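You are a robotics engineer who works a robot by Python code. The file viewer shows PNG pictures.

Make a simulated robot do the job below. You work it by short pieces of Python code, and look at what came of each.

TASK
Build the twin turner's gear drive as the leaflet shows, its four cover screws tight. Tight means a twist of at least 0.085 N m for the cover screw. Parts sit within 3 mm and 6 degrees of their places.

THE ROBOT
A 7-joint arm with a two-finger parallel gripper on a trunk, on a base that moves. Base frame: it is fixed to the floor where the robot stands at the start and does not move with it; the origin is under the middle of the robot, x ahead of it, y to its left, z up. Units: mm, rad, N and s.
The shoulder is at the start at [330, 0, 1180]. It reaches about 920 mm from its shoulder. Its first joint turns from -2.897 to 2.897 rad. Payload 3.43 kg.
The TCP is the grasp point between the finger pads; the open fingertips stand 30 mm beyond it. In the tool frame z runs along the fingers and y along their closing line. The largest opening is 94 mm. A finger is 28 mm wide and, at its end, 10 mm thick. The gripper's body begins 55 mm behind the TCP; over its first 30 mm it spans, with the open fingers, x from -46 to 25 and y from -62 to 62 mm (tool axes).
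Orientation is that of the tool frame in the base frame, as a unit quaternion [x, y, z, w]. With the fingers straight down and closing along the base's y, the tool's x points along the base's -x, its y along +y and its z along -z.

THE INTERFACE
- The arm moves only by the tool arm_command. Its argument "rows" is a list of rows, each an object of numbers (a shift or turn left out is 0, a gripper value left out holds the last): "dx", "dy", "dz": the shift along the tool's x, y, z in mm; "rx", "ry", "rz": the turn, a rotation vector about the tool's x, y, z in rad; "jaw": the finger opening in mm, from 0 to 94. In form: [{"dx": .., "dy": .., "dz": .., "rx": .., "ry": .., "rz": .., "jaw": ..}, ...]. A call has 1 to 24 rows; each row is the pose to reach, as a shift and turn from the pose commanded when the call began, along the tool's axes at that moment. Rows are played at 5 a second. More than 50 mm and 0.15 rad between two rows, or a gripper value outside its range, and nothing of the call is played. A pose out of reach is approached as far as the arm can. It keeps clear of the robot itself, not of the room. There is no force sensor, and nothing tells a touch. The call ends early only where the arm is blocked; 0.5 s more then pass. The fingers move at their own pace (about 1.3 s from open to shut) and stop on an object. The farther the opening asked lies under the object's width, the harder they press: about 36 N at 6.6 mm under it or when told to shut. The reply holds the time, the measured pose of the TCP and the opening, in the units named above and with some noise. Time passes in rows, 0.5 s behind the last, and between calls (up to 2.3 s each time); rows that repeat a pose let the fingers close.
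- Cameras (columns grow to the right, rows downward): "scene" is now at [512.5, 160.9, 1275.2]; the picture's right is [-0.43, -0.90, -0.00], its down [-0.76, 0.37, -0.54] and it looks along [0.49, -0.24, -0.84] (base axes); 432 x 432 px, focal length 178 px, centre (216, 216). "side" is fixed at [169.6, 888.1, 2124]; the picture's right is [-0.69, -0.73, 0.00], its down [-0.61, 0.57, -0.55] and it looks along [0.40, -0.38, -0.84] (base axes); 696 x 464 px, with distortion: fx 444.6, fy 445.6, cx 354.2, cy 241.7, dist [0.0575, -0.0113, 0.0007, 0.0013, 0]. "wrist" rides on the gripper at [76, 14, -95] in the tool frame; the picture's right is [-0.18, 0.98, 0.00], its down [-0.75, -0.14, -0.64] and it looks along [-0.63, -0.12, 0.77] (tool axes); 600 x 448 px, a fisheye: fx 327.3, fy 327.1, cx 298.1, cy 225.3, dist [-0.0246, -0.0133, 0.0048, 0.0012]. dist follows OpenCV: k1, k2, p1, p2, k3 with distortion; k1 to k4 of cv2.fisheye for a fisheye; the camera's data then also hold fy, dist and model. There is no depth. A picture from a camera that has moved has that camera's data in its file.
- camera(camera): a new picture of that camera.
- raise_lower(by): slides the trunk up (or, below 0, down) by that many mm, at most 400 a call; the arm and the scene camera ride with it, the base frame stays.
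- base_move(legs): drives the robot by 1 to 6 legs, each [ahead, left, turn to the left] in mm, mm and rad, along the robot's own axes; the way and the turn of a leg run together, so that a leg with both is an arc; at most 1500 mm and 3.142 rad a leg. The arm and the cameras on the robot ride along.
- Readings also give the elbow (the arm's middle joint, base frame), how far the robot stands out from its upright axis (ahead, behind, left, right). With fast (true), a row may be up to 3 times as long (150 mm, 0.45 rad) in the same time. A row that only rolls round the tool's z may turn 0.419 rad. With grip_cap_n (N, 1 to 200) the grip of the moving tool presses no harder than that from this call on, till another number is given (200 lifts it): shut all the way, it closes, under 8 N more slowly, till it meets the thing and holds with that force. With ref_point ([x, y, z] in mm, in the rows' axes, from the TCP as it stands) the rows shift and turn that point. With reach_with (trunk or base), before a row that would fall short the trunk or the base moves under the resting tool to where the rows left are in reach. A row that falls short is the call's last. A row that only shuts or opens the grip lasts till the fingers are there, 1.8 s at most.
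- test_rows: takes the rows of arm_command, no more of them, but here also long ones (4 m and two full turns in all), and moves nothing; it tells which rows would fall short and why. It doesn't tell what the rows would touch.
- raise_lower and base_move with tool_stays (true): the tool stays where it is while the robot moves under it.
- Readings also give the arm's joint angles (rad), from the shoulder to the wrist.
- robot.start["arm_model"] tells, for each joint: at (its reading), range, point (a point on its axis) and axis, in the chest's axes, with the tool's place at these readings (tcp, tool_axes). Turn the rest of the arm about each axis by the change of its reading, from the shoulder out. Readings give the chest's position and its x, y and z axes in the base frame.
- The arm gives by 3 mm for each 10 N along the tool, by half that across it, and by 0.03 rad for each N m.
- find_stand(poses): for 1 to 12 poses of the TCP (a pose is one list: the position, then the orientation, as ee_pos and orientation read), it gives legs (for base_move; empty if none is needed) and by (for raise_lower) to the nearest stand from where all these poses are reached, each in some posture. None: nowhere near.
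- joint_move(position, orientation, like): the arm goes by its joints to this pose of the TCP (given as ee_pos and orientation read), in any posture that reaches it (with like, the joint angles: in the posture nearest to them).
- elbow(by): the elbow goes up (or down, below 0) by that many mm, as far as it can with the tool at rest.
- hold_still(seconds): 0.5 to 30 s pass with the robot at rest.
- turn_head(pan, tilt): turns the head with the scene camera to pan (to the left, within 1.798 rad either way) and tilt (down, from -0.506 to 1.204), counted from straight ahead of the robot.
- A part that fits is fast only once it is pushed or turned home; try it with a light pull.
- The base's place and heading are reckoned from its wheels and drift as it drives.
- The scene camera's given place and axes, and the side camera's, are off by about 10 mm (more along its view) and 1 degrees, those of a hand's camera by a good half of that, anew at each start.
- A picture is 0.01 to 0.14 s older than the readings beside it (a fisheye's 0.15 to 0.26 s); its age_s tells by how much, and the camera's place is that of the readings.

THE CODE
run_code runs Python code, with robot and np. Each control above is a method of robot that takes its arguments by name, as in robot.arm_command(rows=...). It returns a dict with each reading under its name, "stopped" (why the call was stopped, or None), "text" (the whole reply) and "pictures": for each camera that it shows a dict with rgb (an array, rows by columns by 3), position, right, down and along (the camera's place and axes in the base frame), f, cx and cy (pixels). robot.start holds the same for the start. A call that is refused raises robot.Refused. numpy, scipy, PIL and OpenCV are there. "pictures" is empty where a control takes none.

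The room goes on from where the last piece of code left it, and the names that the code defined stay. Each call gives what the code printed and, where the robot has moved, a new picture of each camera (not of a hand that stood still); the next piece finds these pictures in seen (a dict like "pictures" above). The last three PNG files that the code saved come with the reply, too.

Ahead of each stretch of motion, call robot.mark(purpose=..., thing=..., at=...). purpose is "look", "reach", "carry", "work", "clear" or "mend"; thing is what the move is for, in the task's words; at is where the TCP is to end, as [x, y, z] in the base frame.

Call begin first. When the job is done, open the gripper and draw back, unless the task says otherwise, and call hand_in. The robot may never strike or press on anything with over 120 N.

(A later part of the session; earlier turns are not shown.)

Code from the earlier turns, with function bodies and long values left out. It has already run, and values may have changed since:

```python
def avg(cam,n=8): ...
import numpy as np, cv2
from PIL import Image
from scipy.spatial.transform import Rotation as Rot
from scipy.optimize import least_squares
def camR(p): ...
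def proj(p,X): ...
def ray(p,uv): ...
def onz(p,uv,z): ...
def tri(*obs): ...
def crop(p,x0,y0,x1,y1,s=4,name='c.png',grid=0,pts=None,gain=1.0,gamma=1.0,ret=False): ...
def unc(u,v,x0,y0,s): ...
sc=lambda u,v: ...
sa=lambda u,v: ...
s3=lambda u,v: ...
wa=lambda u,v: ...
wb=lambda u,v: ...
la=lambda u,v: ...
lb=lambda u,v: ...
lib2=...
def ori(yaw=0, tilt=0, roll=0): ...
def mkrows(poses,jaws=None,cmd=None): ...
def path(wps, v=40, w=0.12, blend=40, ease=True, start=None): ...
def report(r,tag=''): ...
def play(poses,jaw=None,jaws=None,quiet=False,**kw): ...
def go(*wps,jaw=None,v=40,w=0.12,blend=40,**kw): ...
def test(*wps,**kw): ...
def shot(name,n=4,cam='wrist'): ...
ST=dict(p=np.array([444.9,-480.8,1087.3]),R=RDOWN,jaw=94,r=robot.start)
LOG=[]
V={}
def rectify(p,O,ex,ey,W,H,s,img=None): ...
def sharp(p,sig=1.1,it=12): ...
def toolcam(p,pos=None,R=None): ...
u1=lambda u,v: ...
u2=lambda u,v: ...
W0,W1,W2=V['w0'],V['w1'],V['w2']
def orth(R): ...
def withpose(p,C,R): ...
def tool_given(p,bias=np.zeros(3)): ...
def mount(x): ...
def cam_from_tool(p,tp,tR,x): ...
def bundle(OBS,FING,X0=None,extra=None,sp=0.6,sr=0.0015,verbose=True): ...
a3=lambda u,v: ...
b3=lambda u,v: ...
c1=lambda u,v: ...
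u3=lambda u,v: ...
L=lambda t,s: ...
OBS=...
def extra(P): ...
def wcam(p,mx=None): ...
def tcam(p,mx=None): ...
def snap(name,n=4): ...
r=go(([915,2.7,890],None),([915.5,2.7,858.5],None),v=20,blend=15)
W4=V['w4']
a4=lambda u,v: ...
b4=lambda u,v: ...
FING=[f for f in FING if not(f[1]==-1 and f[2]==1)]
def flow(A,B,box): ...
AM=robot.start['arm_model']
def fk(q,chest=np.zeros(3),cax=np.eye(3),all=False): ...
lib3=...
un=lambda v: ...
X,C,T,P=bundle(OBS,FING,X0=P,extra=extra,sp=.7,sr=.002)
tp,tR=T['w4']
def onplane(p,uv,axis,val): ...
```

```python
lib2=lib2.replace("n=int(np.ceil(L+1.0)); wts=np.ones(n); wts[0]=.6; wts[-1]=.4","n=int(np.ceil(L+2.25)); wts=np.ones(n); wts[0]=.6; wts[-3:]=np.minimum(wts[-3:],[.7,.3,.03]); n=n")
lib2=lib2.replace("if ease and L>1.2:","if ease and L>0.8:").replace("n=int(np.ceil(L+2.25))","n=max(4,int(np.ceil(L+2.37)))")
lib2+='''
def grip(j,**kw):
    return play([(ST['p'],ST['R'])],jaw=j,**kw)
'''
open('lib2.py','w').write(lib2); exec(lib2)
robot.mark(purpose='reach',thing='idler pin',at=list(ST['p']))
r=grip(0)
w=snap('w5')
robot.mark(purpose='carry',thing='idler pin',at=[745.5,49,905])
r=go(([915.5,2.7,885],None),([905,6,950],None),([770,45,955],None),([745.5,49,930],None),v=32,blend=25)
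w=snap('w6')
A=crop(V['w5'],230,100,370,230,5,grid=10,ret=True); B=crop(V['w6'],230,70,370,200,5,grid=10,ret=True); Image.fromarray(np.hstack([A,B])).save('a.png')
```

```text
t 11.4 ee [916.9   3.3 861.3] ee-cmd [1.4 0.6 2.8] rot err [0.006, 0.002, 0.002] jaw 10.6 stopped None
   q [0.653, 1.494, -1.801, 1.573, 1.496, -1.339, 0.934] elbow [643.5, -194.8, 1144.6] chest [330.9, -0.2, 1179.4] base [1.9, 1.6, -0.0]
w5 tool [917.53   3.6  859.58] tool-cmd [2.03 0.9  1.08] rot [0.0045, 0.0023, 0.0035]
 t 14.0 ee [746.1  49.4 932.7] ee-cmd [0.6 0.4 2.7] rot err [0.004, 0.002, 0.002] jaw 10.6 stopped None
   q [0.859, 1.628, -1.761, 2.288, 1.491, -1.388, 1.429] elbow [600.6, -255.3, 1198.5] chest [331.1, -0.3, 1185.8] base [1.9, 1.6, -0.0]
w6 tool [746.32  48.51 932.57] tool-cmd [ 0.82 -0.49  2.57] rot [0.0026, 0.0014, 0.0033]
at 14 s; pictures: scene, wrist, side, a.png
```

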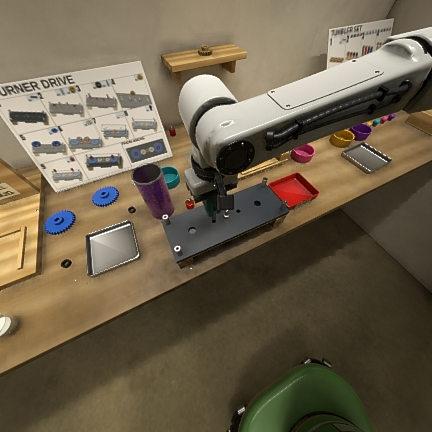

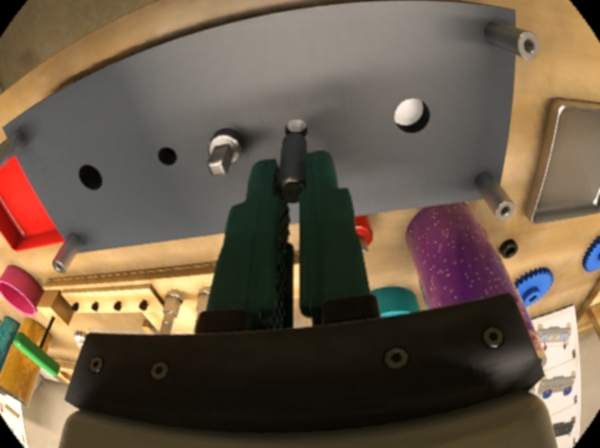

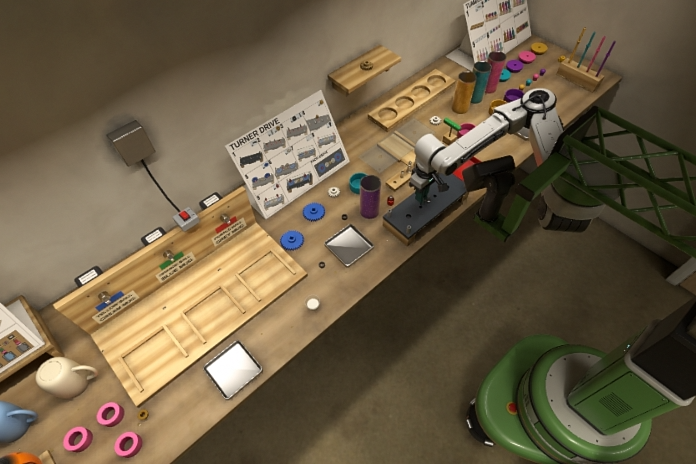

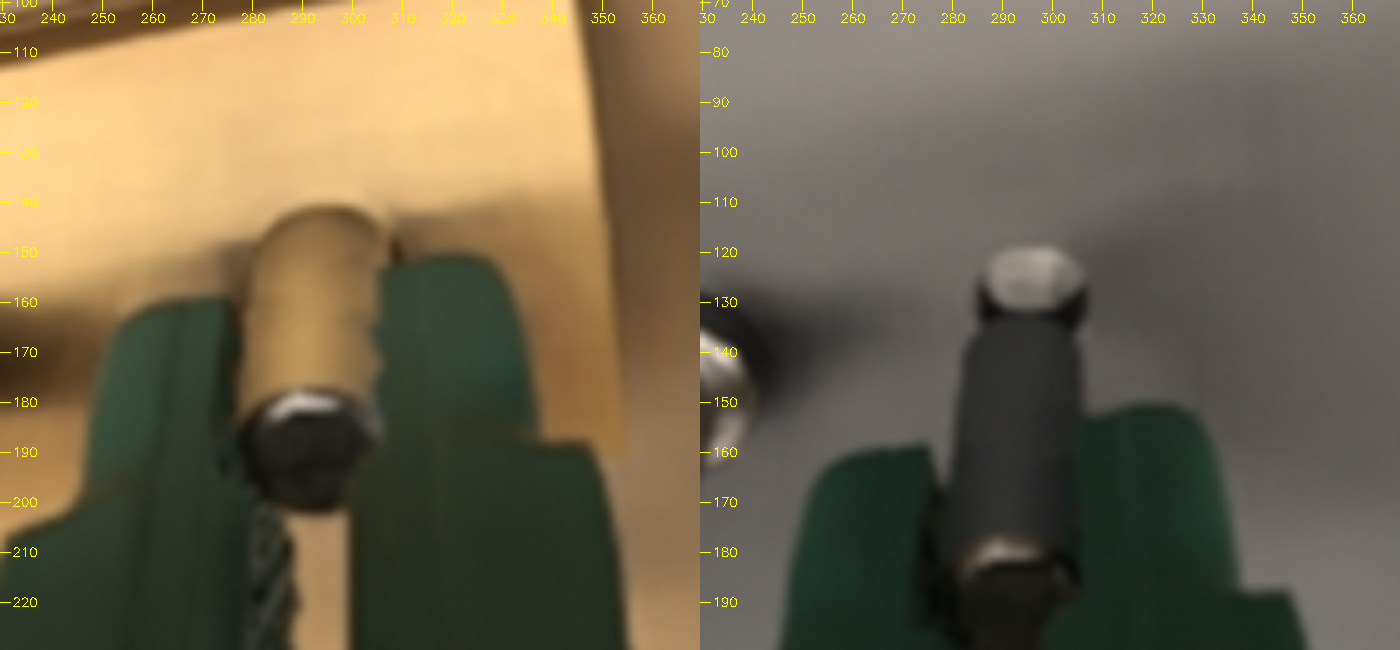

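```python
lib4=r'''
from scipy.ndimage import map_coordinates, gaussian_filter
def circ(c,r,n=32,a0=0,a1=2*np.pi):
    t=np.linspace(a0,a1,n,endpoint=(a1-a0<6.28)); return np.c_[c[0]+r*np.cos(t),c[1]+r*np.sin(t),np.full(n,c[2])],np.c_[-np.sin(t),np.cos(t),0*t]
def seg(a,b,n):
    a=np.array(a,float);b=np.array(b,float); t=(np.arange(n)+.5)/n; return a+np.outer(t,b-a),np.tile((b-a)/np.linalg.norm(b-a),(n,1))
def cat(l): return np.vstack([x[0] for x in l]),np.vstack([x[1] for x in l])
def handmask(p,jaw=None,grow=4,extra=()):
    jaw=p['r']['grip_width'] if jaw is None else jaw
    tc=tcam(p); m=np.zeros(p['rgb'].shape[:2],np.uint8)
    def box(x,y,z):
        g=np.array(np.meshgrid(np.linspace(*x,3),np.linspace(*y,3),np.linspace(*z,6))).reshape(3,-1).T
        cv2.fillConvexPoly(m,cv2.convexHull(np.round(proj(tc,g)).astype(np.int32)),1)
    for s in(-1,1):
        box((-14,14),(s*(jaw/2+.3),s*(jaw/2+11)),(2,30)); box((-14,14),(s*(jaw/2-1.6),s*(jaw/2+15)),(-55,2))
    for b in extra: box(*b)
    cv2.fillPoly(m,[np.array([(0,447),(62,447),(64,400),(78,332),(300,326),(515,290),(546,375),(556,447)])],1)
    yy,xx=np.mgrid[:448,:600]; m[np.hypot(xx-298.1,yy-225.3)>335]=1; m[:2]=1; m[-2:]=1; m[:,:2]=1; m[:,-2:]=1
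    return cv2.dilate(m,np.ones((2*grow+1,2*grow+1),np.uint8))>0
def edges(img,uv,nn,rng=3,mask=None,thr=4,pol=None):
    s=np.arange(-rng-1,rng+1.01,.25); xs=uv[:,0:1]+nn[:,0:1]*s; ys=uv[:,1:2]+nn[:,1:2]*s
    if img.ndim==2: img=img[...,None]
    pr=np.stack([map_coordinates(img[...,c],[ys,xs],order=3,mode='nearest') for c in range(img.shape[2])],-1)
    g=(pr[:,4:]-pr[:,:-4]); gm=np.sqrt((g**2).mean(-1)); s2=s[2:-2]
    if pol is not None: gm=np.where((g.mean(-1)*np.reshape(pol,(-1,1)))>=0,gm,0)
    gw=gm*np.exp(-.5*(s2/(rng*1.2))**2); k=np.argmax(gw,1); i=np.arange(len(k))
    for it in range(4):
        k=np.clip(k,1,len(s2)-2); k=k+(gm[i,k+1]>gm[i,k]).astype(int)-((gm[i,k-1]>gm[i,k])&(gm[i,k+1]<=gm[i,k])).astype(int)
    ok=(k>0)&(k<len(s2)-1); k=np.clip(k,1,len(s2)-2)
    a,b,c=gm[i,k-1],gm[i,k],gm[i,k+1]; off=s2[k]+.25*np.clip(.5*(a-c)/np.minimum(a-2*b+c,-1e-6),-1,1); ok&=b>thr
    ok&=(uv[:,0]>2)&(uv[:,0]<img.shape[1]-3)&(uv[:,1]>2)&(uv[:,1]<img.shape[0]-3)
    if mask is not None: ok&=~mask[np.clip(np.round(uv[:,1]).astype(int),0,mask.shape[0]-1),np.clip(np.round(uv[:,0]).astype(int),0,mask.shape[1]-1)]
    return uv+nn*off[:,None],ok,b
def normals(cam,Pt,Tg):
    uv=proj(cam,Pt); t=proj(cam,Pt+.1*Tg)-uv; t/=np.linalg.norm(t,axis=1)[:,None]; return uv,np.c_[t[:,1],-t[:,0]]
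def efit(fun,x0,imgs,masks,prior=None,rngs=(4,2.5,1.5,1.5),thr=4,fs=.3):
    # fun(x)-> list of (cam,P,T[,pol]) one per image
    x=np.array(x0,float)
    for rg in rngs:
        E=[]
        for f,im,m in zip(fun(x),imgs,masks):
            uv,nn=normals(*f[:3]); e,ok,b=edges(im,uv,nn,rg,m,thr,f[3] if len(f)>3 else None); E.append((e,nn,ok))
        def res(x,parts=False):
            r=[((proj(f[0],f[1])-e)*nn).sum(1)[ok]/fs for f,(e,nn,ok) in zip(fun(x),E)]
            if parts: return r
            r=np.concatenate(r); sc=max(1,rg/1.5); r=np.sign(r)*sc*np.sqrt(np.log1p((r/sc)**2))
            return np.r_[r,prior(x)] if prior else r
        s=least_squares(res,x,x_scale='jac',max_nfev=40); x=s.x
    r=res(x,True); sd=np.sqrt(np.diag(np.linalg.pinv(s.jac.T@s.jac)))
    return x,dict(E=E,n=[len(a) for a in r],med=[round(float(np.median(np.abs(a))*fs),2) if len(a) else None for a in r],sd=sd,r=r)
def overlay(p,box,s,sets,name=None,gamma=1.,gain=1.,grid=10):
    x0,y0,x1,y1=[int(v) for v in box]; x0=max(x0,0); y0=max(y0,0); c=crop(p,x0,y0,x1,y1,s,grid=grid,ret=True,gamma=gamma,gain=gain)
    for pts,col in sets:
        for u,v in np.atleast_2d(pts):
            if np.isfinite(u) and abs(u)<3000 and abs(v)<3000: cv2.circle(c,(int(round((u-x0+.5)*s-.5)),int(round((v-y0+.5)*s-.5))),1,col,-1)
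    if name: Image.fromarray(c).save(name)
    return c
def hs(l,name):
    H=max(a.shape[0] for a in l); Image.fromarray(np.hstack([np.pad(a,((0,H-a.shape[0]),(0,4),(0,0))) for a in l])).save(name)
MAG=(255,0,255);GRN=(0,255,0);CYA=(0,255,255);YEL=(255,255,0);RED=(255,0,0)
def plate_model(g,parts=('edges','small','big','posts')):
    Lx,Ly,a,b,r1,r2,px,py,h,rp=g; L=[]
    if 'edges' in parts: L+=[seg((Lx,-Ly+3,0),(Lx,Ly-3,0),60),seg((-Lx,-Ly+3,0),(-Lx,Ly-3,0),60),seg((-Lx+3,Ly,0),(Lx-3,Ly,0),30),seg((-Lx+3,-Ly,0),(Lx-3,-Ly,0),30)]
    for s in(-1,1):
        if 'small' in parts or ('small%d'%s) in parts: L.append(circ((0,s*a,0),r1,20))
        if 'big' in parts or ('big%d'%s) in parts: L.append(circ((0,s*b,0),r2,28))
        if 'posts' in parts: L+=[circ((t*px,s*py,h),rp,20) for t in(-1,1)]
    return cat(L)
def shift(cam,d):
    return withpose(cam,np.array(cam['position'])+d[:3],camR(cam)@Rot.from_rotvec(d[3:6]).as_matrix().T)
def place(PT,o,yaw):
    R=Rot.from_euler('z',yaw).as_matrix(); return PT[0]@R.T+np.array(o),PT[1]@R.T
'''
open('lib4.py','w').write(lib4); exec(lib4)
W6=V['w6']; c6=wcam(W6)
u6={'holeL':(411,115),'holeR':(91,177),'pinR':(167,156),'postNL':(528,45),'postFL':(505,210),'postFR':(59,267),'pinL':(296,128)}
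P['postFR']=P['postNR']+P['postFL']-P['postNL']
s=least_squares(lambda d: np.r_[(proj(shift(c6,d),[P[k] for k in u6])-np.array(list(u6.values()))).ravel(),d[:3]/3,d[3:]/.01],np.zeros(6)); print(s.x,s.fun.round(1))
c6=shift(c6,s.x)
PO=(P['holeL']+P['holeR'])/2; PYAW=np.arctan2(-(P['holeL']-P['holeR'])[0],(P['holeL']-P['holeR'])[1]); print(PO,PYAW)
g0=np.array([63.5,165,37.25,99.4,6.2,9.5,47,149.7,31.7,6])
m=place(plate_model(g0),PO,PYAW)
overlay(W6,(0,0,600,300),2.6,[(proj(c6,m[0]),MAG)],'a.png',grid=20); overlay(W1,(100,0,540,230),3,[(proj(C['w1'],m[0]),MAG)],'b.png',grid=20)
```

```text
[-0.27 -0.01  0.55  0.    0.   -0.  ] [ 0.5 -0.2 -0.1  0.   0.4 -0.8  0.1  0.  -0.1 -0.2 -0.2  0.1 -0.6  1.  -0.1 -0.   0.2  0.   0.  -0.4]
[738.42  12.   861.63] -0.012999979628217407
at 14 s; pictures: a.png, b.png
```

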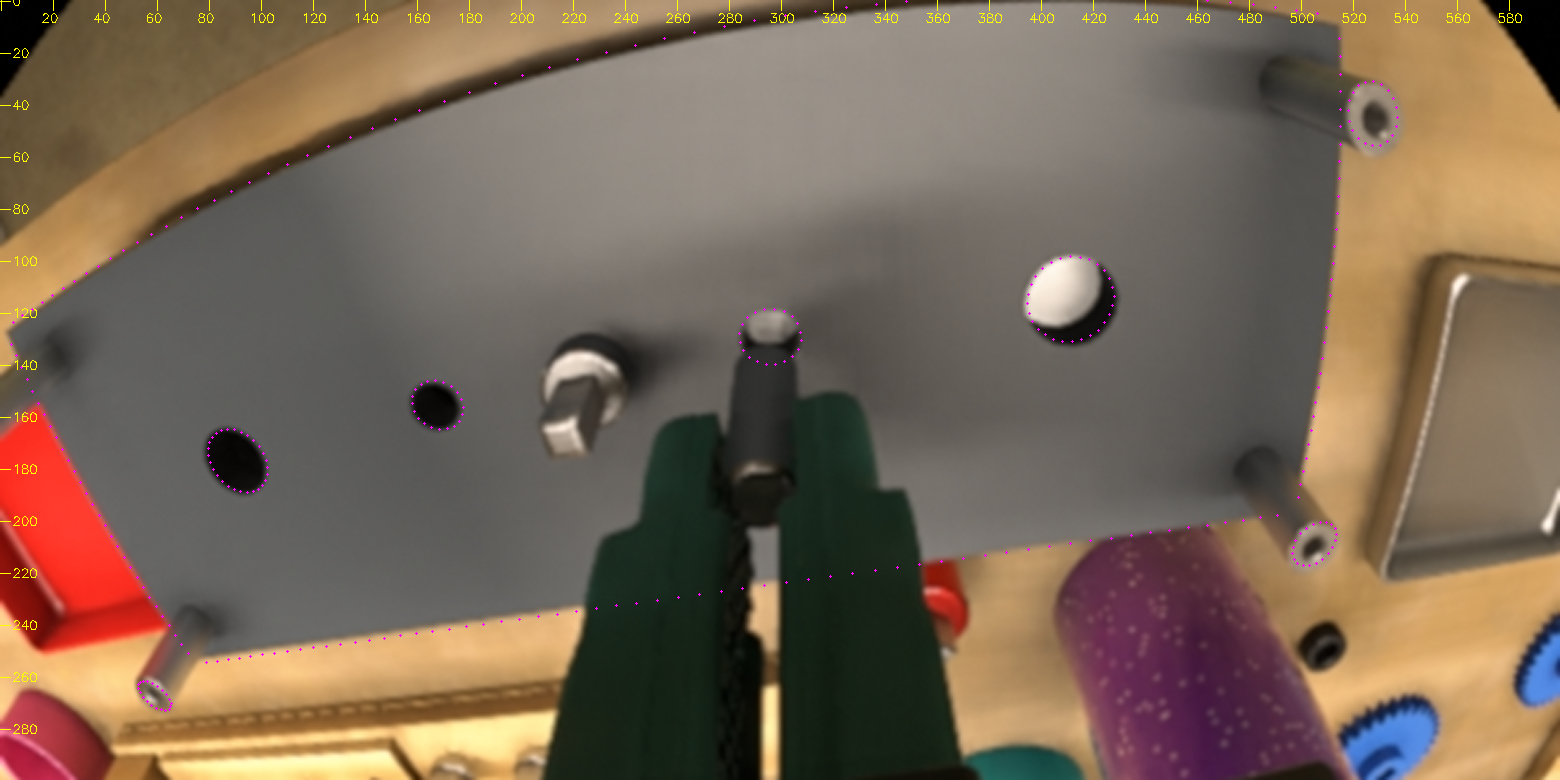

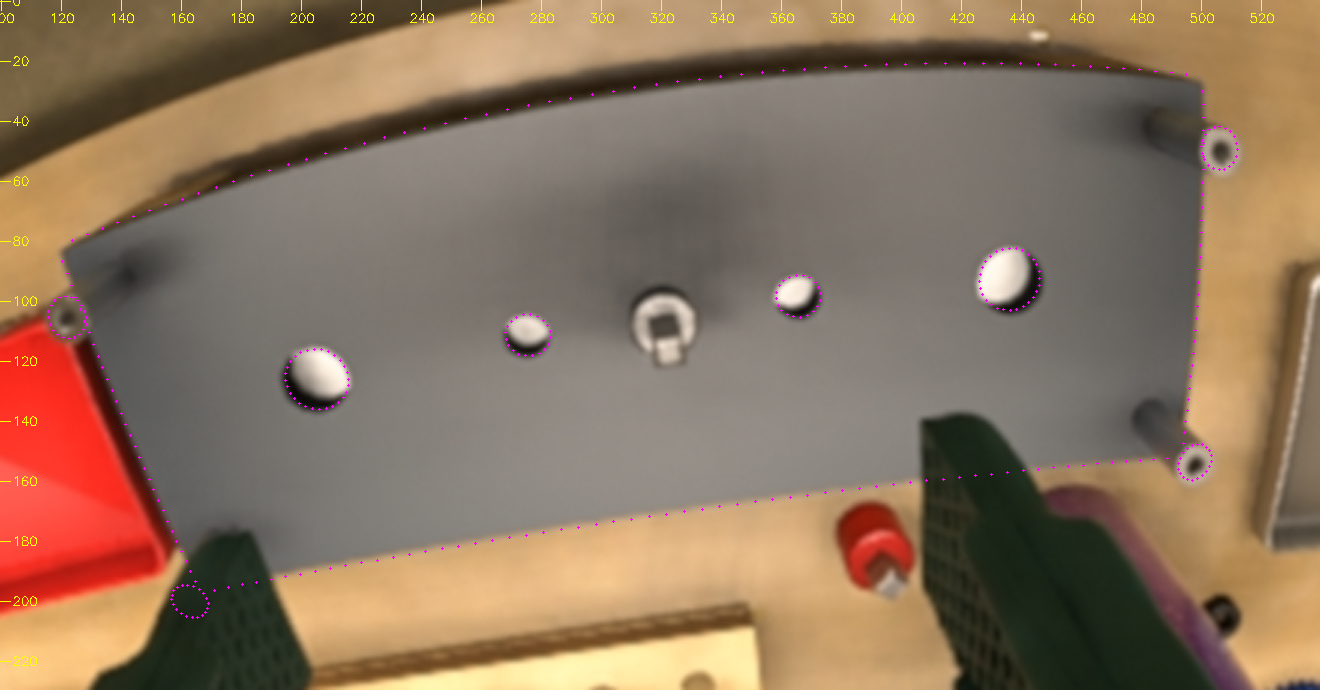

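```python
m1=handmask(W1); m6=handmask(W6,extra=[((0,13),(-6,6),(12,56))])
def f(x):
    m=place(plate_model(x[12:]),PO,PYAW); return [(shift(C['w1'],x[:6]),*m),(shift(c6,x[6:12]),*m)]
x,info=efit(f,np.r_[np.zeros(12),g0],[W1['f32'],W6['f32']],[m1,m6],prior=lambda x:[(x[15]-100)/.01])
print(x[:3],x[3:6].round(4).tolist(),x[6:9],x[9:12].round(4).tolist()); print('g',x[12:]); print(info['n'],info['med'],info['sd'][:3],info['sd'][6:9],info['sd'][12:])
PG=x[12:].copy(); c6f=shift(c6,x[6:12]); c1f=shift(C['w1'],x[:6])
print('c6 fit - reading',c6f['position']-wcam(W6)['position'],Rot.from_matrix(camR(c6f).T@camR(wcam(W6))).as_rotvec().round(4).tolist())
print('c1 fit - reading',c1f['position']-wcam(W1)['position'],Rot.from_matrix(camR(c1f).T@camR(wcam(W1))).as_rotvec().round(4).tolist())
A=crop(W6,268,112,322,210,14,grid=5,ret=True,gamma=.7,gain=1.5); B=crop(V['w5'],268,112,322,210,14,grid=5,ret=True,gamma=.7); hs([A,B],'a.png')
```

```text
[ 0.35 -0.18  0.55] [0.0004, 0.0028, 0.0032] [-0.02  0.84  0.16] [-0.0031, 0.0014, 0.0032]
g [ 62.49 165.25  37.49 100.     5.91   9.92  47.52 150.15  29.41   5.11]
[301, 261] [0.15, 0.2] [0.38 0.29 0.18] [0.19 0.14 0.13] [0.04 0.09 0.07 0.01 0.04 0.03 0.09 0.16 0.14 0.04]
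c6 fit - reading [-0.29  0.82  0.71] [-0.0028, 0.0016, -0.0007]
c1 fit - reading [-0.92 -1.87  0.03] [0.0009, 0.0047, 0.0033]
at 14 s; pictures: a.png
```

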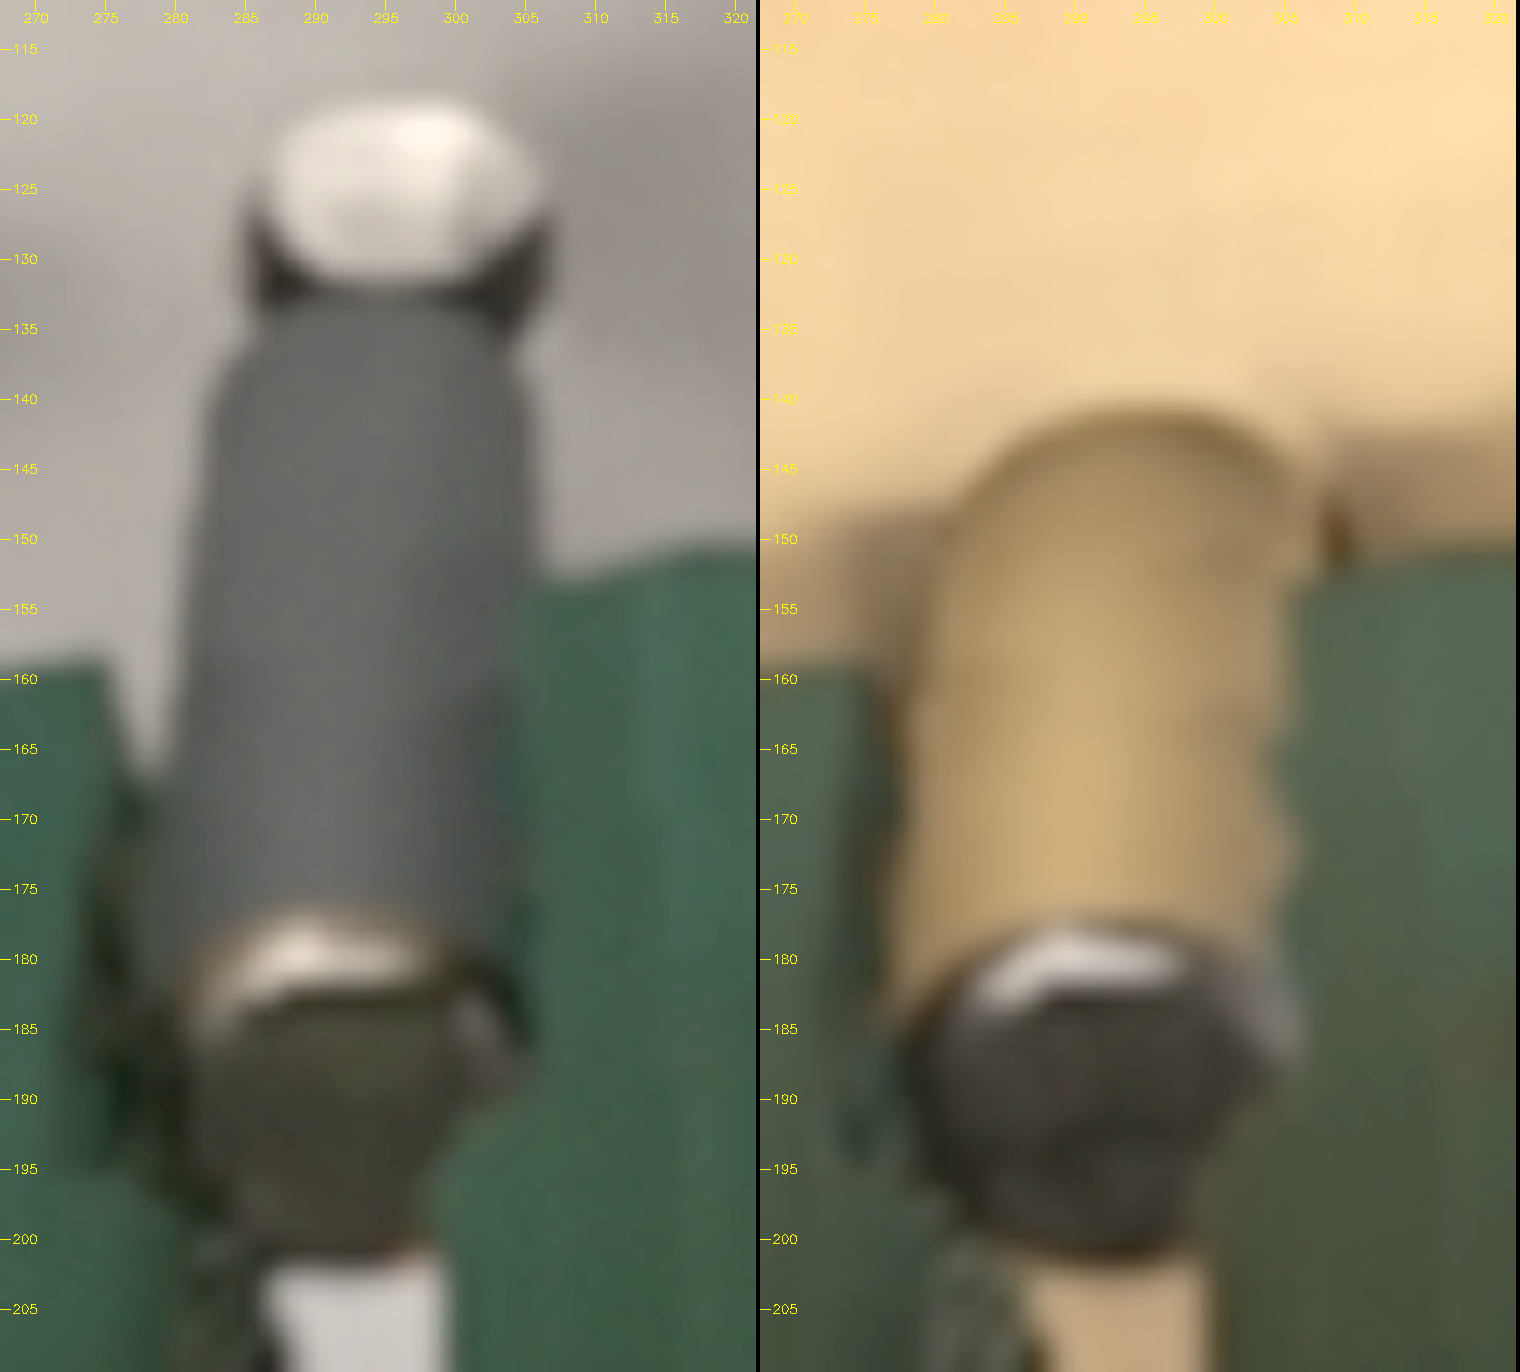

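```python
PG=np.array([62.5,165.2,37.5,100,5.95,9.95,47.5,150,29.7,5.2])
PP={'holeL':(0,100,0),'holeR':(0,-100,0),'pinL':(0,37.5,0),'pinR':(0,-37.5,0),'postNL':(-47.5,150,29.5),'postNR':(-47.5,-150,29.5),'postFL':(47.5,150,29.5),'postFR':(47.5,-150,29.5),'cFL':(62.5,165,0),'cNL':(-62.5,165,0),'cNR':(-62.5,-165,0),'cFR':(62.5,-165,0)}
Rz=lambda a: Rot.from_euler('z',a).as_matrix()
for k,v in PP.items():
    Xw=Rz(PYAW)@np.array(v)+PO; P[k]=Xw
    for n,c in (('w1',c1f),('w6',c6f)): OBS.setdefault(k,{})[n]=(*proj(c,Xw)[0],.2)
W5=V['w5']
def track(A,B,uv,h=9,guess=(0,0)):
    u,v=int(round(uv[0])),int(round(uv[1])); g=lambda p: cv2.cvtColor(p['rgb'],cv2.COLOR_RGB2GRAY).astype(np.float32)
    x0,y0=max(u-h,0),max(v-h,0); M=np.array([[1,0,x0+guess[0]],[0,1,y0+guess[1]]],np.float32)
    cc,M=cv2.findTransformECC(g(A)[y0:v+h+1,x0:u+h+1],g(B),M,cv2.MOTION_TRANSLATION,(3,100,1e-6),None,1)
    return (uv[0]+M[0,2]-x0,uv[1]+M[1,2]-y0),cc
for k in ('rackNL','blkN','sh1','sh2','scr1','redtop','covc1','white1','pin2'):
    try:
        uv,cc=track(W4,W5,OBS[k]['w4'][:2],guess=(-2,0))
        if cc>.95: OBS[k]['w5']=(*uv,.35)
        print(k,np.array(uv)-OBS[k]['w4'][:2],round(cc,3))
    except Exception as e: print(k,'fail')
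def extra(P):
    z3=[P[k][2] for k in('hole1','hole2','rackNL','rackFL')]
    A=np.array([P[k] for k in PP]); B=np.array(list(PP.values()),float); A0=A-A.mean(0); B0=B-B.mean(0)
    yaw=np.arctan2((B0[:,0]*A0[:,1]-B0[:,1]*A0[:,0]).sum(),(B0[:,:2]*A0[:,:2]).sum())
    return np.r_[((A0-B0@Rz(yaw).T)/.1).ravel(),(z3-np.mean(z3))/.1,(P['pin1'][2]-P['pin2'][2])/.1,(P['sh1'][2]-P['sh2'][2])/.1]
X,C,T,P=bundle(OBS,FING,X0=P,extra=extra,sp=.7,sr=.002)
for k in ('pin1','pin2','hole1','hole2','rackNLb','sh1','sh2','pinR','pinL','holeR','holeL','motor','redtop','covL','white1'): print(k,P[k])
MX=X[:12].copy()
tp,tR=T['w5']; top=onz(C['w5'],(291.3,191.8),P['pin1'][2]); print('top',top,'in tool',tR.T@(top-tp),'hole in tool',tR.T@(P['hole1']-tp))
tp,tR=T['w4']; print('w4 pin in tool',tR.T@(P['pin1']-tp))
tp,tR=T['w6']; print('target hole in tool',tR.T@(P['pinL']-tp),tp)
```

```text
rackNL [-1.14 -1.22] 0.991
blkN [ 0.3  -1.18] 0.996
sh1 [ 0.32 -2.01] 0.994
sh2 [ 0.17 -1.99] 0.983
scr1 [ 0.2  -1.15] 0.998
redtop [-1.93 -0.66] 0.995
covc1 fail
white1 [-0.87 -0.92] 0.993
pin2 [ 0.23 -1.63] 0.977
cost 41.58403432473217 mount [-2.79  0.63  7.93] [0.0022, -0.0008, 0.0024] sd [0.47 0.27 0.77] [0.0016, 0.0019, 0.0018] bias [-0.81 -1.5   0.3 ] fing [ 0.77 13.52 29.95]
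c0 d [ -0.68 -10.27 -12.42] [0.0092, -0.0037, -0.0119] rms 0.24 [] 
s0 d [-1.6  -1.44  2.24] [0.0055, -0.0095, 0.0065] rms 0.24 [] 
w0 d [0.36 0.14 0.13] [0.0004, -0.0029, -0.001] rms 0.58 [('postNR', [-0.4, -1.2])] ('T-ee', array([-0.14, -0.54,  0.21]))
w1 d [-0.94 -1.28 -0.47] [0.0014, 0.0023, 0.0013] rms 0.22 [] ('T-ee', array([-1.1 , -2.26,  1.36]))
w2 d [-2.19 -2.26  0.24] [-0.0002, 0.0001, -0.0002] rms 0.19 [] ('T-ee', array([-2.21, -2.1 , -0.8 ]))
w3 d [0.19 0.78 2.11] [-0.0003, 0.0002, 0.003] rms 0.29 [] ('T-ee', array([0.05, 1.62, 2.22]))
w4 d [-0.31  0.97 -2.08] [0.0002, 0.0, -0.0011] rms 0.27 [] ('T-ee', array([ 0.98,  1.52, -1.81]))
w5 d [-0.64 -1.16 -0.55] [-0.0001, -0.0007, -0.0] rms 0.13 [] ('T-ee', array([-0.13, -0.77, -2.07]))
w6 d [0.23 0.62 0.53] [-0.0016, 0.0003, -0.0024] rms 0.01 [] ('T-ee', array([ 0.32, -0.19,  0.59]))
fing [[-0.1, -0.1], [0.3, -0.0], [-0.0, -0.3], [-0.1, 0.1], [0.0, 0.3]]
pin1 [909.82   3.29 845.35]
pin2 [909.98 -35.87 845.35]
hole1 [910.34   3.21 816.57]
hole2 [909.95 -35.65 816.57]
rackNLb [884.71  27.87 799.57]
sh1 [911.12 -76.05 870.29]
sh2 [ 910.65 -115.26  870.3 ]
pinR [738.37 -25.25 861.71]
pinL [739.51  49.74 861.71]
holeR [737.41 -87.74 861.7 ]
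holeL [740.46 112.23 861.7 ]
motor [740.87  12.35 887.88]
redtop [859.01  78.18 837.04]
covL [1046.8   -52.37  813.54]
white1 [1043.11  202.51  817.02]
top [910.25   1.99 845.35] in tool [ 6.5  -0.57 13.89] hole in tool [ 6.36  0.52 42.67]
w4 pin in tool [ 6.73  0.96 12.77]
target hole in tool [ 6.79  0.46 71.59] [746.42  49.21 933.29]
at 14 s; pictures: none, as the robot has not moved
```

```python
lib4+=r'''
def silh(cam,a,b,r,n=12,sides=(-1,1)):
    a=np.array(a,float);b=np.array(b,float); ax=(b-a)/np.linalg.norm(b-a); d=np.array(cam['position'])-a; d-=ax*(d@ax); D=np.linalg.norm(d); d/=D; e=np.cross(ax,d)
    c=r/D; s=np.sqrt(1-c*c); return cat([seg(a+r*(c*d+k*s*e),b+r*(c*d+k*s*e),n) for k in sides])
def arc_facing(cam,c,r,half=70,n=16,away=False):
    d=np.array(cam['position'])-np.array(c); a=np.arctan2(d[1],d[0])+(np.pi if away else 0); h=np.radians(half); return circ(c,r,n,a-h,a+h)
'''
exec(lib4); open('lib4.py','w').write(lib4)
tc=tcam(W6)
def f(x):
    # y at z=30, y at z=48, radius, bottom z
    a=np.array([6.5,x[0],30]); b=np.array([6.5,x[1],48]); lerp=lambda z: a+(b-a)*(z-30)/18
    return [(tc,*cat([silh(tc,lerp(30),lerp(47),x[2],14,(-1,)),silh(tc,lerp(38),lerp(47),x[2],10,(1,))]))]
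m=f([0,0,6,50])[0]; print(proj(tc,m[1])[[0,13,14,-1]])
x,info=efit(f,[0,0,6,50],[W6['f32']],[None],prior=lambda x:[(x[3]-50)],rngs=(2,1.5,1.5)); print(x,info['n'],info['med'],info['sd'])
for zb in (48,50,52): print(zb,proj(tc,[(6.5+6,x[1],zb-1),(6.5+5,x[1],zb)]))
m=f(x)[0]; sets=[(proj(tc,m[1]),MAG),(proj(tc,circ((6.5,x[1],50),6)[0]),GRN),(proj(tc,circ((6.5,0,13.9),5)[0]),CYA),(proj(C['w6'],circ(P['pinL'],6)[0]),YEL)]
overlay(W6,(268,112,322,210),12,sets,'a.png',gamma=.7,gain=1.5,grid=5)
```

```text
[[279.01 167.61]
 [280.79 150.47]
 [307.49 159.41]
 [307.09 151.02]]
[-0.03 -0.16  5.88 50.  ] [16] [0.08] [0.12 0.07 0.05 1.  ]
48 [[290.99 139.71]
 [291.47 140.73]]
50 [[291.08 137.87]
 [291.56 138.89]]
52 [[291.17 136.08]
 [291.64 137.11]]
at 14 s; pictures: a.png
```

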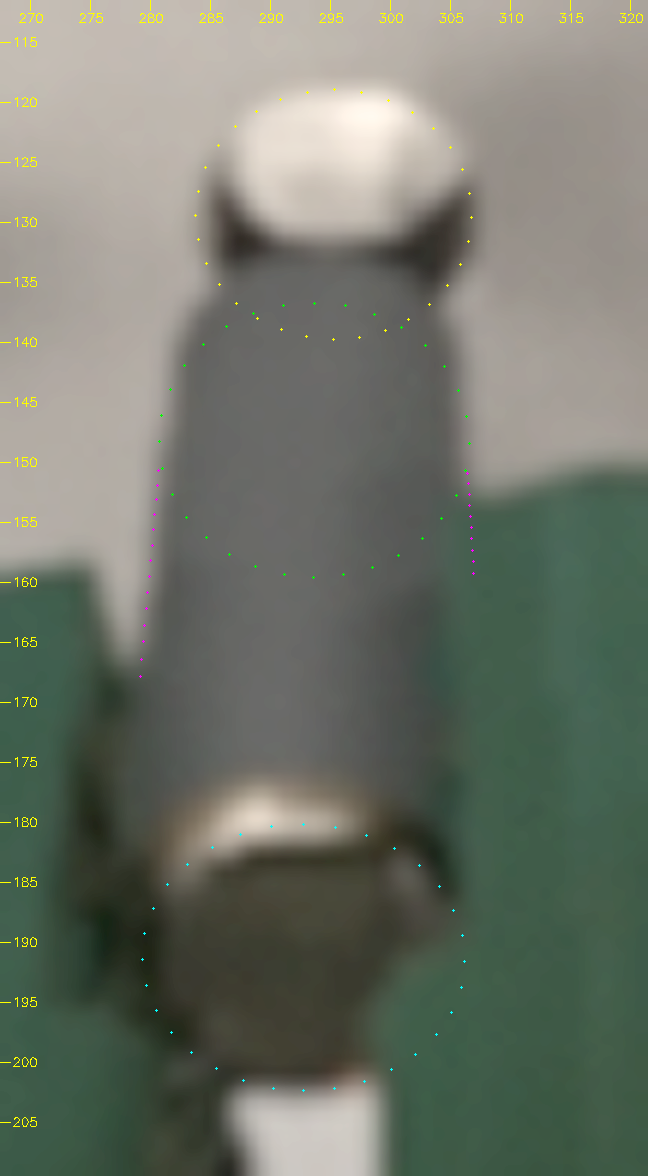

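```python
PO=(P['holeL']+P['holeR'])/2; PYAW=np.arctan2(-(P['holeL']-P['holeR'])[0],(P['holeL']-P['holeR'])[1]); print(PO,PYAW)
lib4+=r'''
def pl(x,y,z=0): return PO+Rz(PYAW)@np.array([x,y,z],float)
def tool_of(cam):
    mp,mR=mount(MX); tR=camR(cam).T@mR; return np.array(cam['position'])-tR@mp,tR
def locate(name,parts=('edges','small','big','posts'),held=(),d0=None,rngs=(5,3,1.5,1.5),more=None,show=None,blank=(),sp=1.5,syaw=.003):
    p=V[name]; c=wcam(p); m=plate_model(PG,parts) if parts else None
    if more is not None: m=cat([m,more]) if m is not None else more
    m=place(m,PO,PYAW); mk=handmask(p,extra=held)
    for x0,y0,x1,y1 in blank: mk[y0:y1,x0:x1]=True
    x,info=efit(lambda x:[(shift(c,x),*m)],np.zeros(6) if d0 is None else d0,[p['f32']],[mk],prior=lambda x:np.r_[x[:2]/sp,x[2]/1.5,x[3:5]/.002,x[5]/syaw],rngs=rngs)
    q=shift(c,x); q['tp'],q['tR']=tool_of(q); C[name]=q; q['d']=x
    print(name,'located: shift',q['tp']-c['tp'],x[3:].round(4).tolist(),'n',info['n'],'med',info['med'],'sd',info['sd'][:3],'tool-cmd',q['tp']-p['cp'])
    if show: e,nn,ok=info['E'][0]; overlay(p,(0,0,600,330),2.5,[(proj(q,m[0]),MAG),(e[ok],GRN)],show,grid=20)
    return q
def intool(q,Xw): return (np.array(Xw)-q['tp'])@q['tR']
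def inworld(q,Xt): return np.array(Xt)@q['tR'].T+q['tp']
'''
exec(lib4); open('lib4.py','w').write(lib4)
HP=[((0,13),(-6,6),(12,57))]
q=locate('w6',held=HP); tip=np.array([6.5,-.25,56.3]); e=pl(0,37.5)-inworld(q,tip); print('to go',e)
r=go((ST['p']+e+[0,0,3],None),v=10)
snap('w7'); q=locate('w7',held=HP); e=pl(0,37.5)-inworld(q,tip); print('to go',e)
overlay(V['w7'],(268,112,322,210),9,[(proj(tcam(q),circ(tip-[0,0,1],5.9)[0]),GRN),(proj(q,circ(pl(0,37.5),6)[0]),YEL)],'a.png',gamma=.7,gain=1.5,grid=5)
```

```text
[738.94  12.24 861.7 ] -0.015236527010427364
w6 located: shift [0.24 0.59 0.55] [-0.0016, 0.0004, -0.0024] n [263] med [0.2] sd [0.13 0.12 0.09] tool-cmd [0.93 0.18 3.32]
to go [ -0.32   0.75 -15.33]
 t 14.8 ee [745.2  49.9 918.8] ee-cmd [0.02 0.15 1.13] rot err [0.004, 0.004, 0.002] jaw 10.6 stopped None
   q [0.853, 1.606, -1.791, 2.281, 1.456, -1.379, 1.431] elbow [604.0, -255.8, 1191.9] chest [331.2, -0.3, 1185.8] base [1.9, 1.6, -0.0]
w7 tool [746.72  50.5  918.99] tool-cmd [1.53 0.75 1.32] rot [0.0033, 0.0023, 0.004]
w7 located: shift [-1.53  0.04  3.42] [-0.0018, 0.0014, -0.0022] n [259] med [0.23] sd [0.11 0.12 0.08] tool-cmd [0.01 0.79 4.74]
to go [ 1.03 -0.62 -4.43]
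at 15 s; pictures: scene, wrist, side, a.png
```

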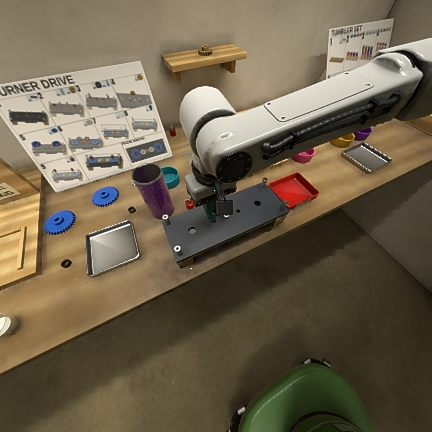

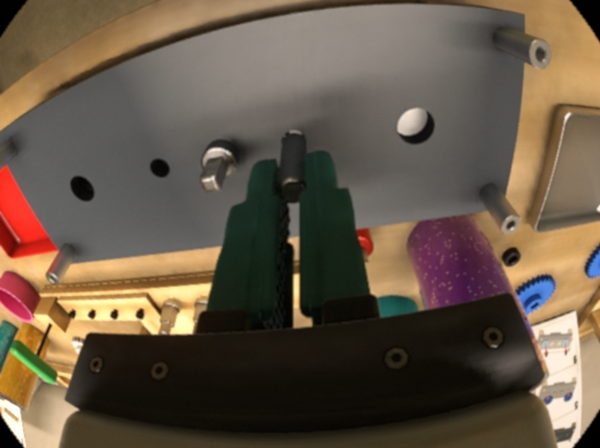

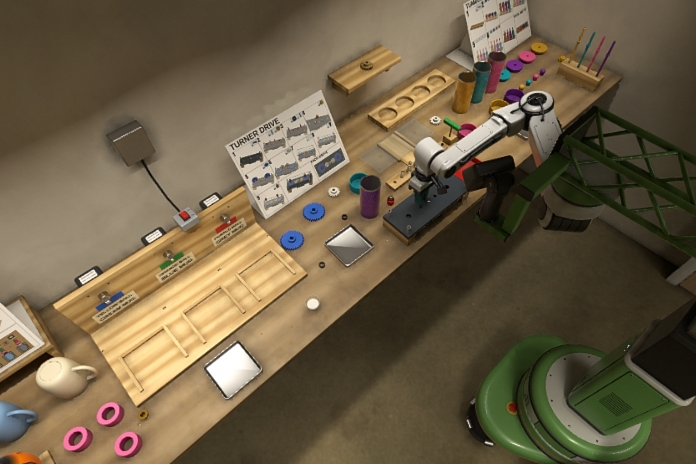

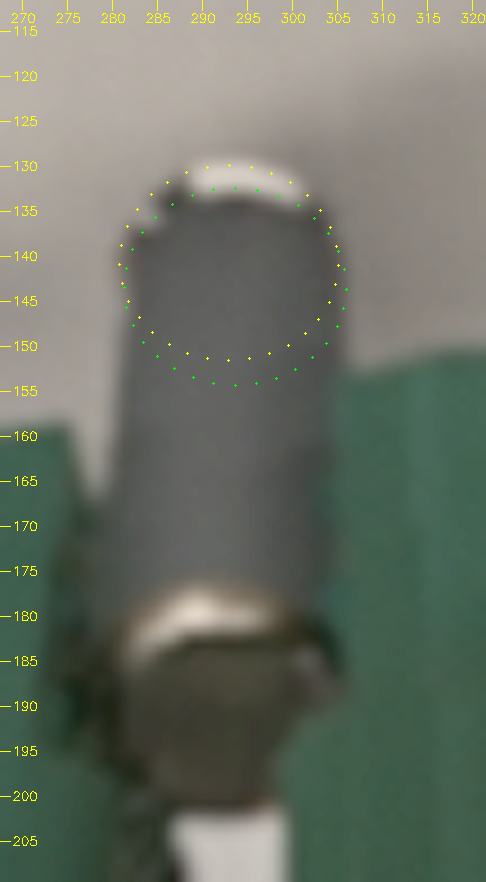

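```python
ps=path([(ST['p']+[0,0,-12.3],None)],v=10); print([np.round(p[0]-ST['p'],2).tolist() for p in ps])
print([l['r']['time'] for l in LOG]); print(r['text'][:200])
snap('w7b'); print(flow(V['w7'],V['w7b'],(380,90,450,160)),V['w7']['age_s'],V['w7b']['age_s'],seen['wrist']['age_s'],flow(V['w7'],seen['wrist'],(380,90,450,160)))
```

```text
[[0.0, 0.0, -4.53], [0.0, 0.0, -9.81], [0.0, 0.0, -12.07], [0.0, 0.0, -12.3]]
[3.3, 5.8, 8.3, 10.5, 11.4, 14.0, 14.8]
time: 14.8
ee_pos: [745.2, 49.9, 918.8]
orientation: [-0.001, 1.0, 0.002, -0.002]
grip_width: 10.6
joint angles: [0.853, 1.606, -1.791, 2.281, 1.456, -1.379, 1.431]
elbow: [604.0, -255.8, 1191.9]
join
w7b tool [746.72  50.5  918.99] tool-cmd [1.53 0.75 1.32] rot [0.0033, 0.0023, 0.004]
(array([-0., -0.], dtype=float32), 1.0) 0.233 0.233 0.233 (array([0., 0.], dtype=float32), 1.0)
at 15 s; pictures: none, as the robot has not moved
```

```python
def settle(t=.5):
    r=robot.hold_still(seconds=t); ST['r']=r; report(r); return r
settle(); snap('w8'); q=locate('w8',held=HP); e=pl(0,37.5)-inworld(q,tip); print('to go',e)
```

```text
t 15.3 ee [745.2  49.8 918.9] ee-cmd [0.02 0.05 1.23] rot err [0.004, 0.002, 0.002] jaw 10.6 stopped None
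   q [0.853, 1.606, -1.789, 2.281, 1.456, -1.381, 1.433] elbow [601.1, -255.6, 1190.9] chest [331.1, -0.3, 1185.8] base [1.9, 1.6, -0.0]
w8 tool [746.63  50.39 919.  ] tool-cmd [1.45 0.64 1.33] rot [0.0032, 0.0021, 0.0039]
w8 located: shift [-0.74  0.    0.67] [-0.0017, 0.0003, -0.0023] n [254] med [0.23] sd [0.12 0.12 0.08] tool-cmd [0.7  0.64 2.  ]
to go [ 0.25 -0.48 -1.69]
at 15 s; pictures: scene, wrist, side
```

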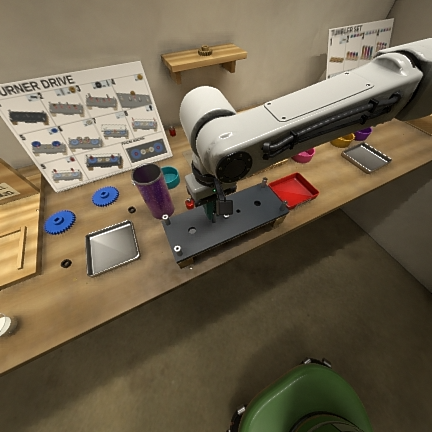

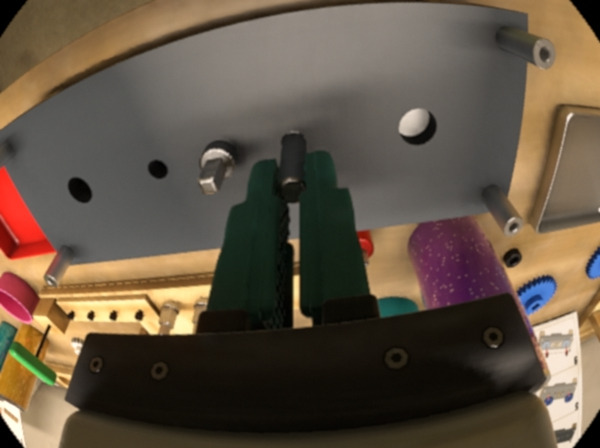

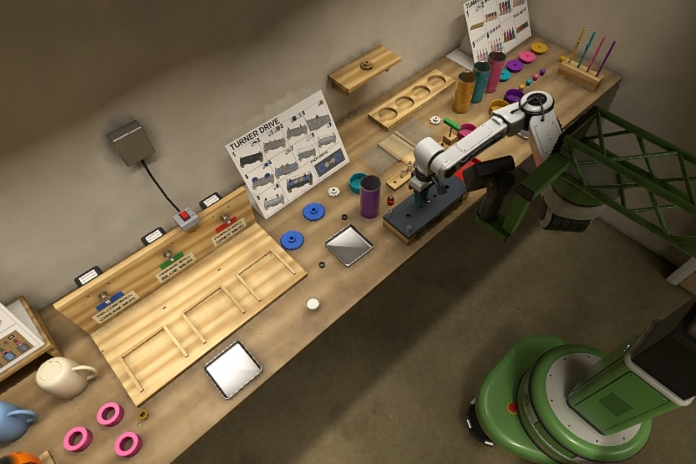

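```python
ims=[]
for nm,cam,yy,rr in (('w1',C['w1'],37.5,6),('w1',C['w1'],-37.5,6),('w1',C['w1'],100,10),('w6',C['w6'],100,10),('w8',C['w8'],100,10)):
    def f(x): return [(cam,*arc_facing(cam,pl(0,yy,-x[0]),rr,50,14,away=True))]
    res=[]
    for d0 in (9,12,15):
        x,info=efit(f,[d0],[V[nm]['f32']],[None],rngs=(2,1.5,1.5),thr=25); res.append((x.round(2).tolist(),info['n'],info['med']))
    print(nm,yy,res)
```

```text
w1 37.5 [([9.55], [14], [0.07]), ([9.55], [14], [0.07]), ([9.55], [14], [0.07])]
w1 -37.5 [([9.0], [14], [0.08]), ([9.0], [14], [0.08]), ([9.0], [14], [0.08])]
w1 100 [([9.99], [14], [0.08]), ([9.99], [14], [0.08]), ([9.99], [14], [0.08])]
w6 100 [([10.52], [14], [0.07]), ([10.52], [14], [0.07]), ([15.0], [0], [None])]
w8 100 [([10.77], [14], [0.07]), ([10.77], [14], [0.07]), ([15.0], [0], [None])]
at 15 s; pictures: none, as the robot has not moved
```

```python
robot.mark(purpose='work',thing='idler pin into its hole',at=[745.7,49.3,905])
p0=ST['p'].copy()
r=play([(p0+[.5,-.4,-1],ST['R']),(p0+[.5,-.4,-3],ST['R']),(p0+[.5,-.4,-5.5],ST['R']),(p0+[.5,-.4,-8],ST['R'])]); settle()
snap('w9'); q=locate('w9',held=HP); e=pl(0,37.5)-inworld(q,tip); print('to go',e)
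print(flow(V['w8'],V['w9'],(278,172,308,205)))
overlay(V['w9'],(268,112,322,210),9,[(proj(tcam(q),circ(tip-[0,0,1],5.9)[0]),GRN),(proj(q,circ(pl(0,37.5),6)[0]),YEL)],'a.png',gamma=.7,gain=1.5,grid=5)
```

```text
t 16.4 ee [746.6  50.8 911.7] ee-cmd [0.92 1.45 2.03] rot err [0.002, -0.0, 0.002] jaw 10.6 stopped None
   q [0.853, 1.593, -1.805, 2.276, 1.436, -1.375, 1.433] elbow [602.3, -257.2, 1189.4] chest [331.1, -0.4, 1185.9] base [1.9, 1.6, -0.0]
 t 16.9 ee [746.6  50.9 911.6] ee-cmd [0.92 1.55 1.93] rot err [0.002, -0.0, 0.002] jaw 10.6 stopped None
   q [0.853, 1.593, -1.805, 2.276, 1.435, -1.375, 1.433] elbow [602.3, -257.2, 1189.4] chest [331.1, -0.4, 1185.8] base [1.9, 1.6, -0.0]
w9 tool [745.76  48.51 911.46] tool-cmd [ 0.08 -0.84  1.78] rot [0.002, 0.0003, 0.0003]
w9 located: shift [0.8  1.26 1.76] [-0.0012, -0.0009, 0.0011] n [249] med [0.21] sd [0.11 0.11 0.08] tool-cmd [0.88 0.42 3.55]
to go [-0.59  0.18  4.79]
(array([-0.05,  0.19], dtype=float32), 0.975)
at 17 s; pictures: scene, wrist, side, a.png
```

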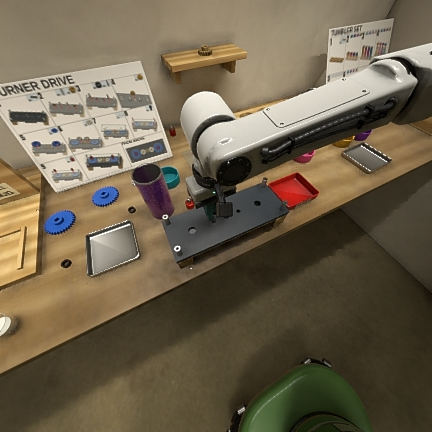

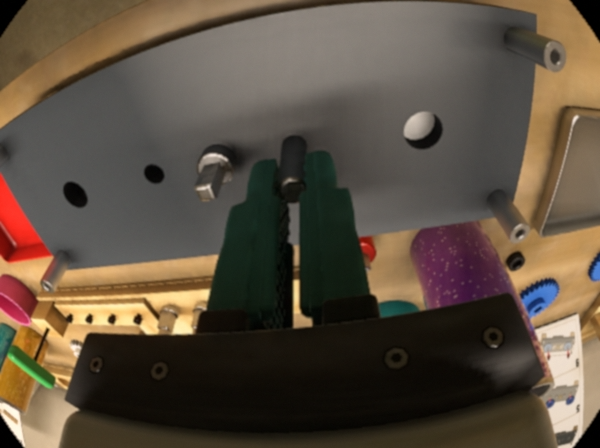

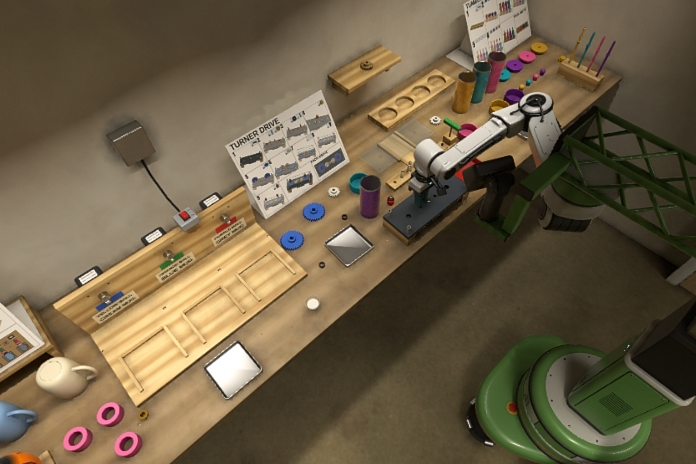

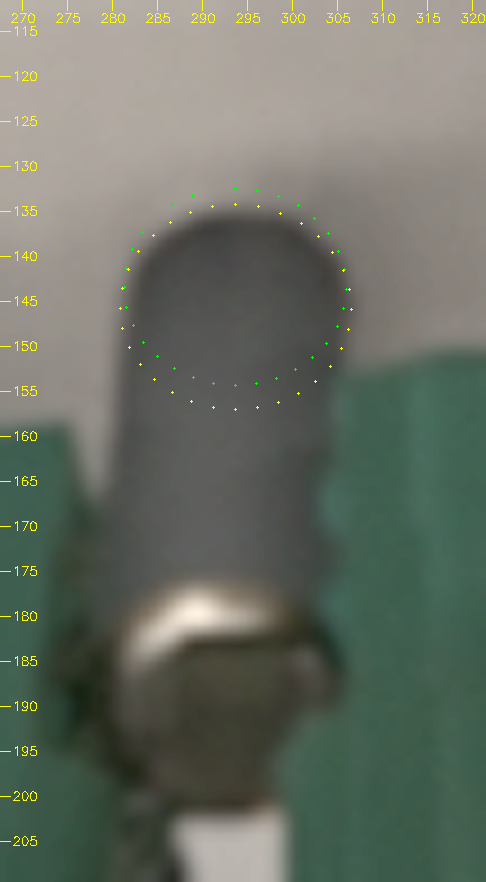

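```python
p0=ST['p'].copy()
r=play([(p0+[-.2,0,-z],ST['R']) for z in (2.5,5,7.5,10,12)]); settle()
snap('w10'); q=locate('w10',held=HP); e=pl(0,37.5)-inworld(q,tip); print('to go',e)
print(flow(V['w8'],V['w10'],(278,172,308,205)))
overlay(V['w10'],(268,112,322,210),9,[(proj(q,circ(pl(0,37.5),6)[0]),YEL)]+[(proj(q,circ(pl(0,37.5,h),5)[0]),c) for h,c in((28,GRN),(30,MAG))],'a.png',gamma=.7,gain=1.5,grid=5)
```

```text
t 18.2 ee [747.4  48.5 904.2] ee-cmd [ 1.92 -0.85  6.53] rot err [0.006, 0.004, 0.002] jaw 10.6 stopped None
   q [0.853, 1.578, -1.82, 2.267, 1.417, -1.37, 1.426] elbow [599.7, -254.5, 1180.2] chest [330.7, -0.3, 1186.1] base [1.9, 1.6, -0.0]
 t 18.7 ee [747.4  48.5 904.2] ee-cmd [ 1.92 -0.85  6.53] rot err [0.006, 0.004, 0.002] jaw 10.6 stopped None
   q [0.853, 1.578, -1.82, 2.267, 1.417, -1.37, 1.426] elbow [600.9, -256.9, 1180.9] chest [330.7, -0.3, 1186.0] base [1.9, 1.6, -0.0]
w10 tool [747.17  49.33 904.77] tool-cmd [ 1.69 -0.02  7.1 ] rot [0.0056, 0.0035, 0.0013]
w10 located: shift [-0.48  0.25 -0.01] [-0.0004, -0.0022, 0.0005] n [248] med [0.22] sd [0.1  0.11 0.08] tool-cmd [1.2  0.23 7.08]
to go [-0.61  0.12 13.24]
(array([0.06, 0.16], dtype=float32), 0.946)
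at 19 s; pictures: scene, wrist, side, a.png
```

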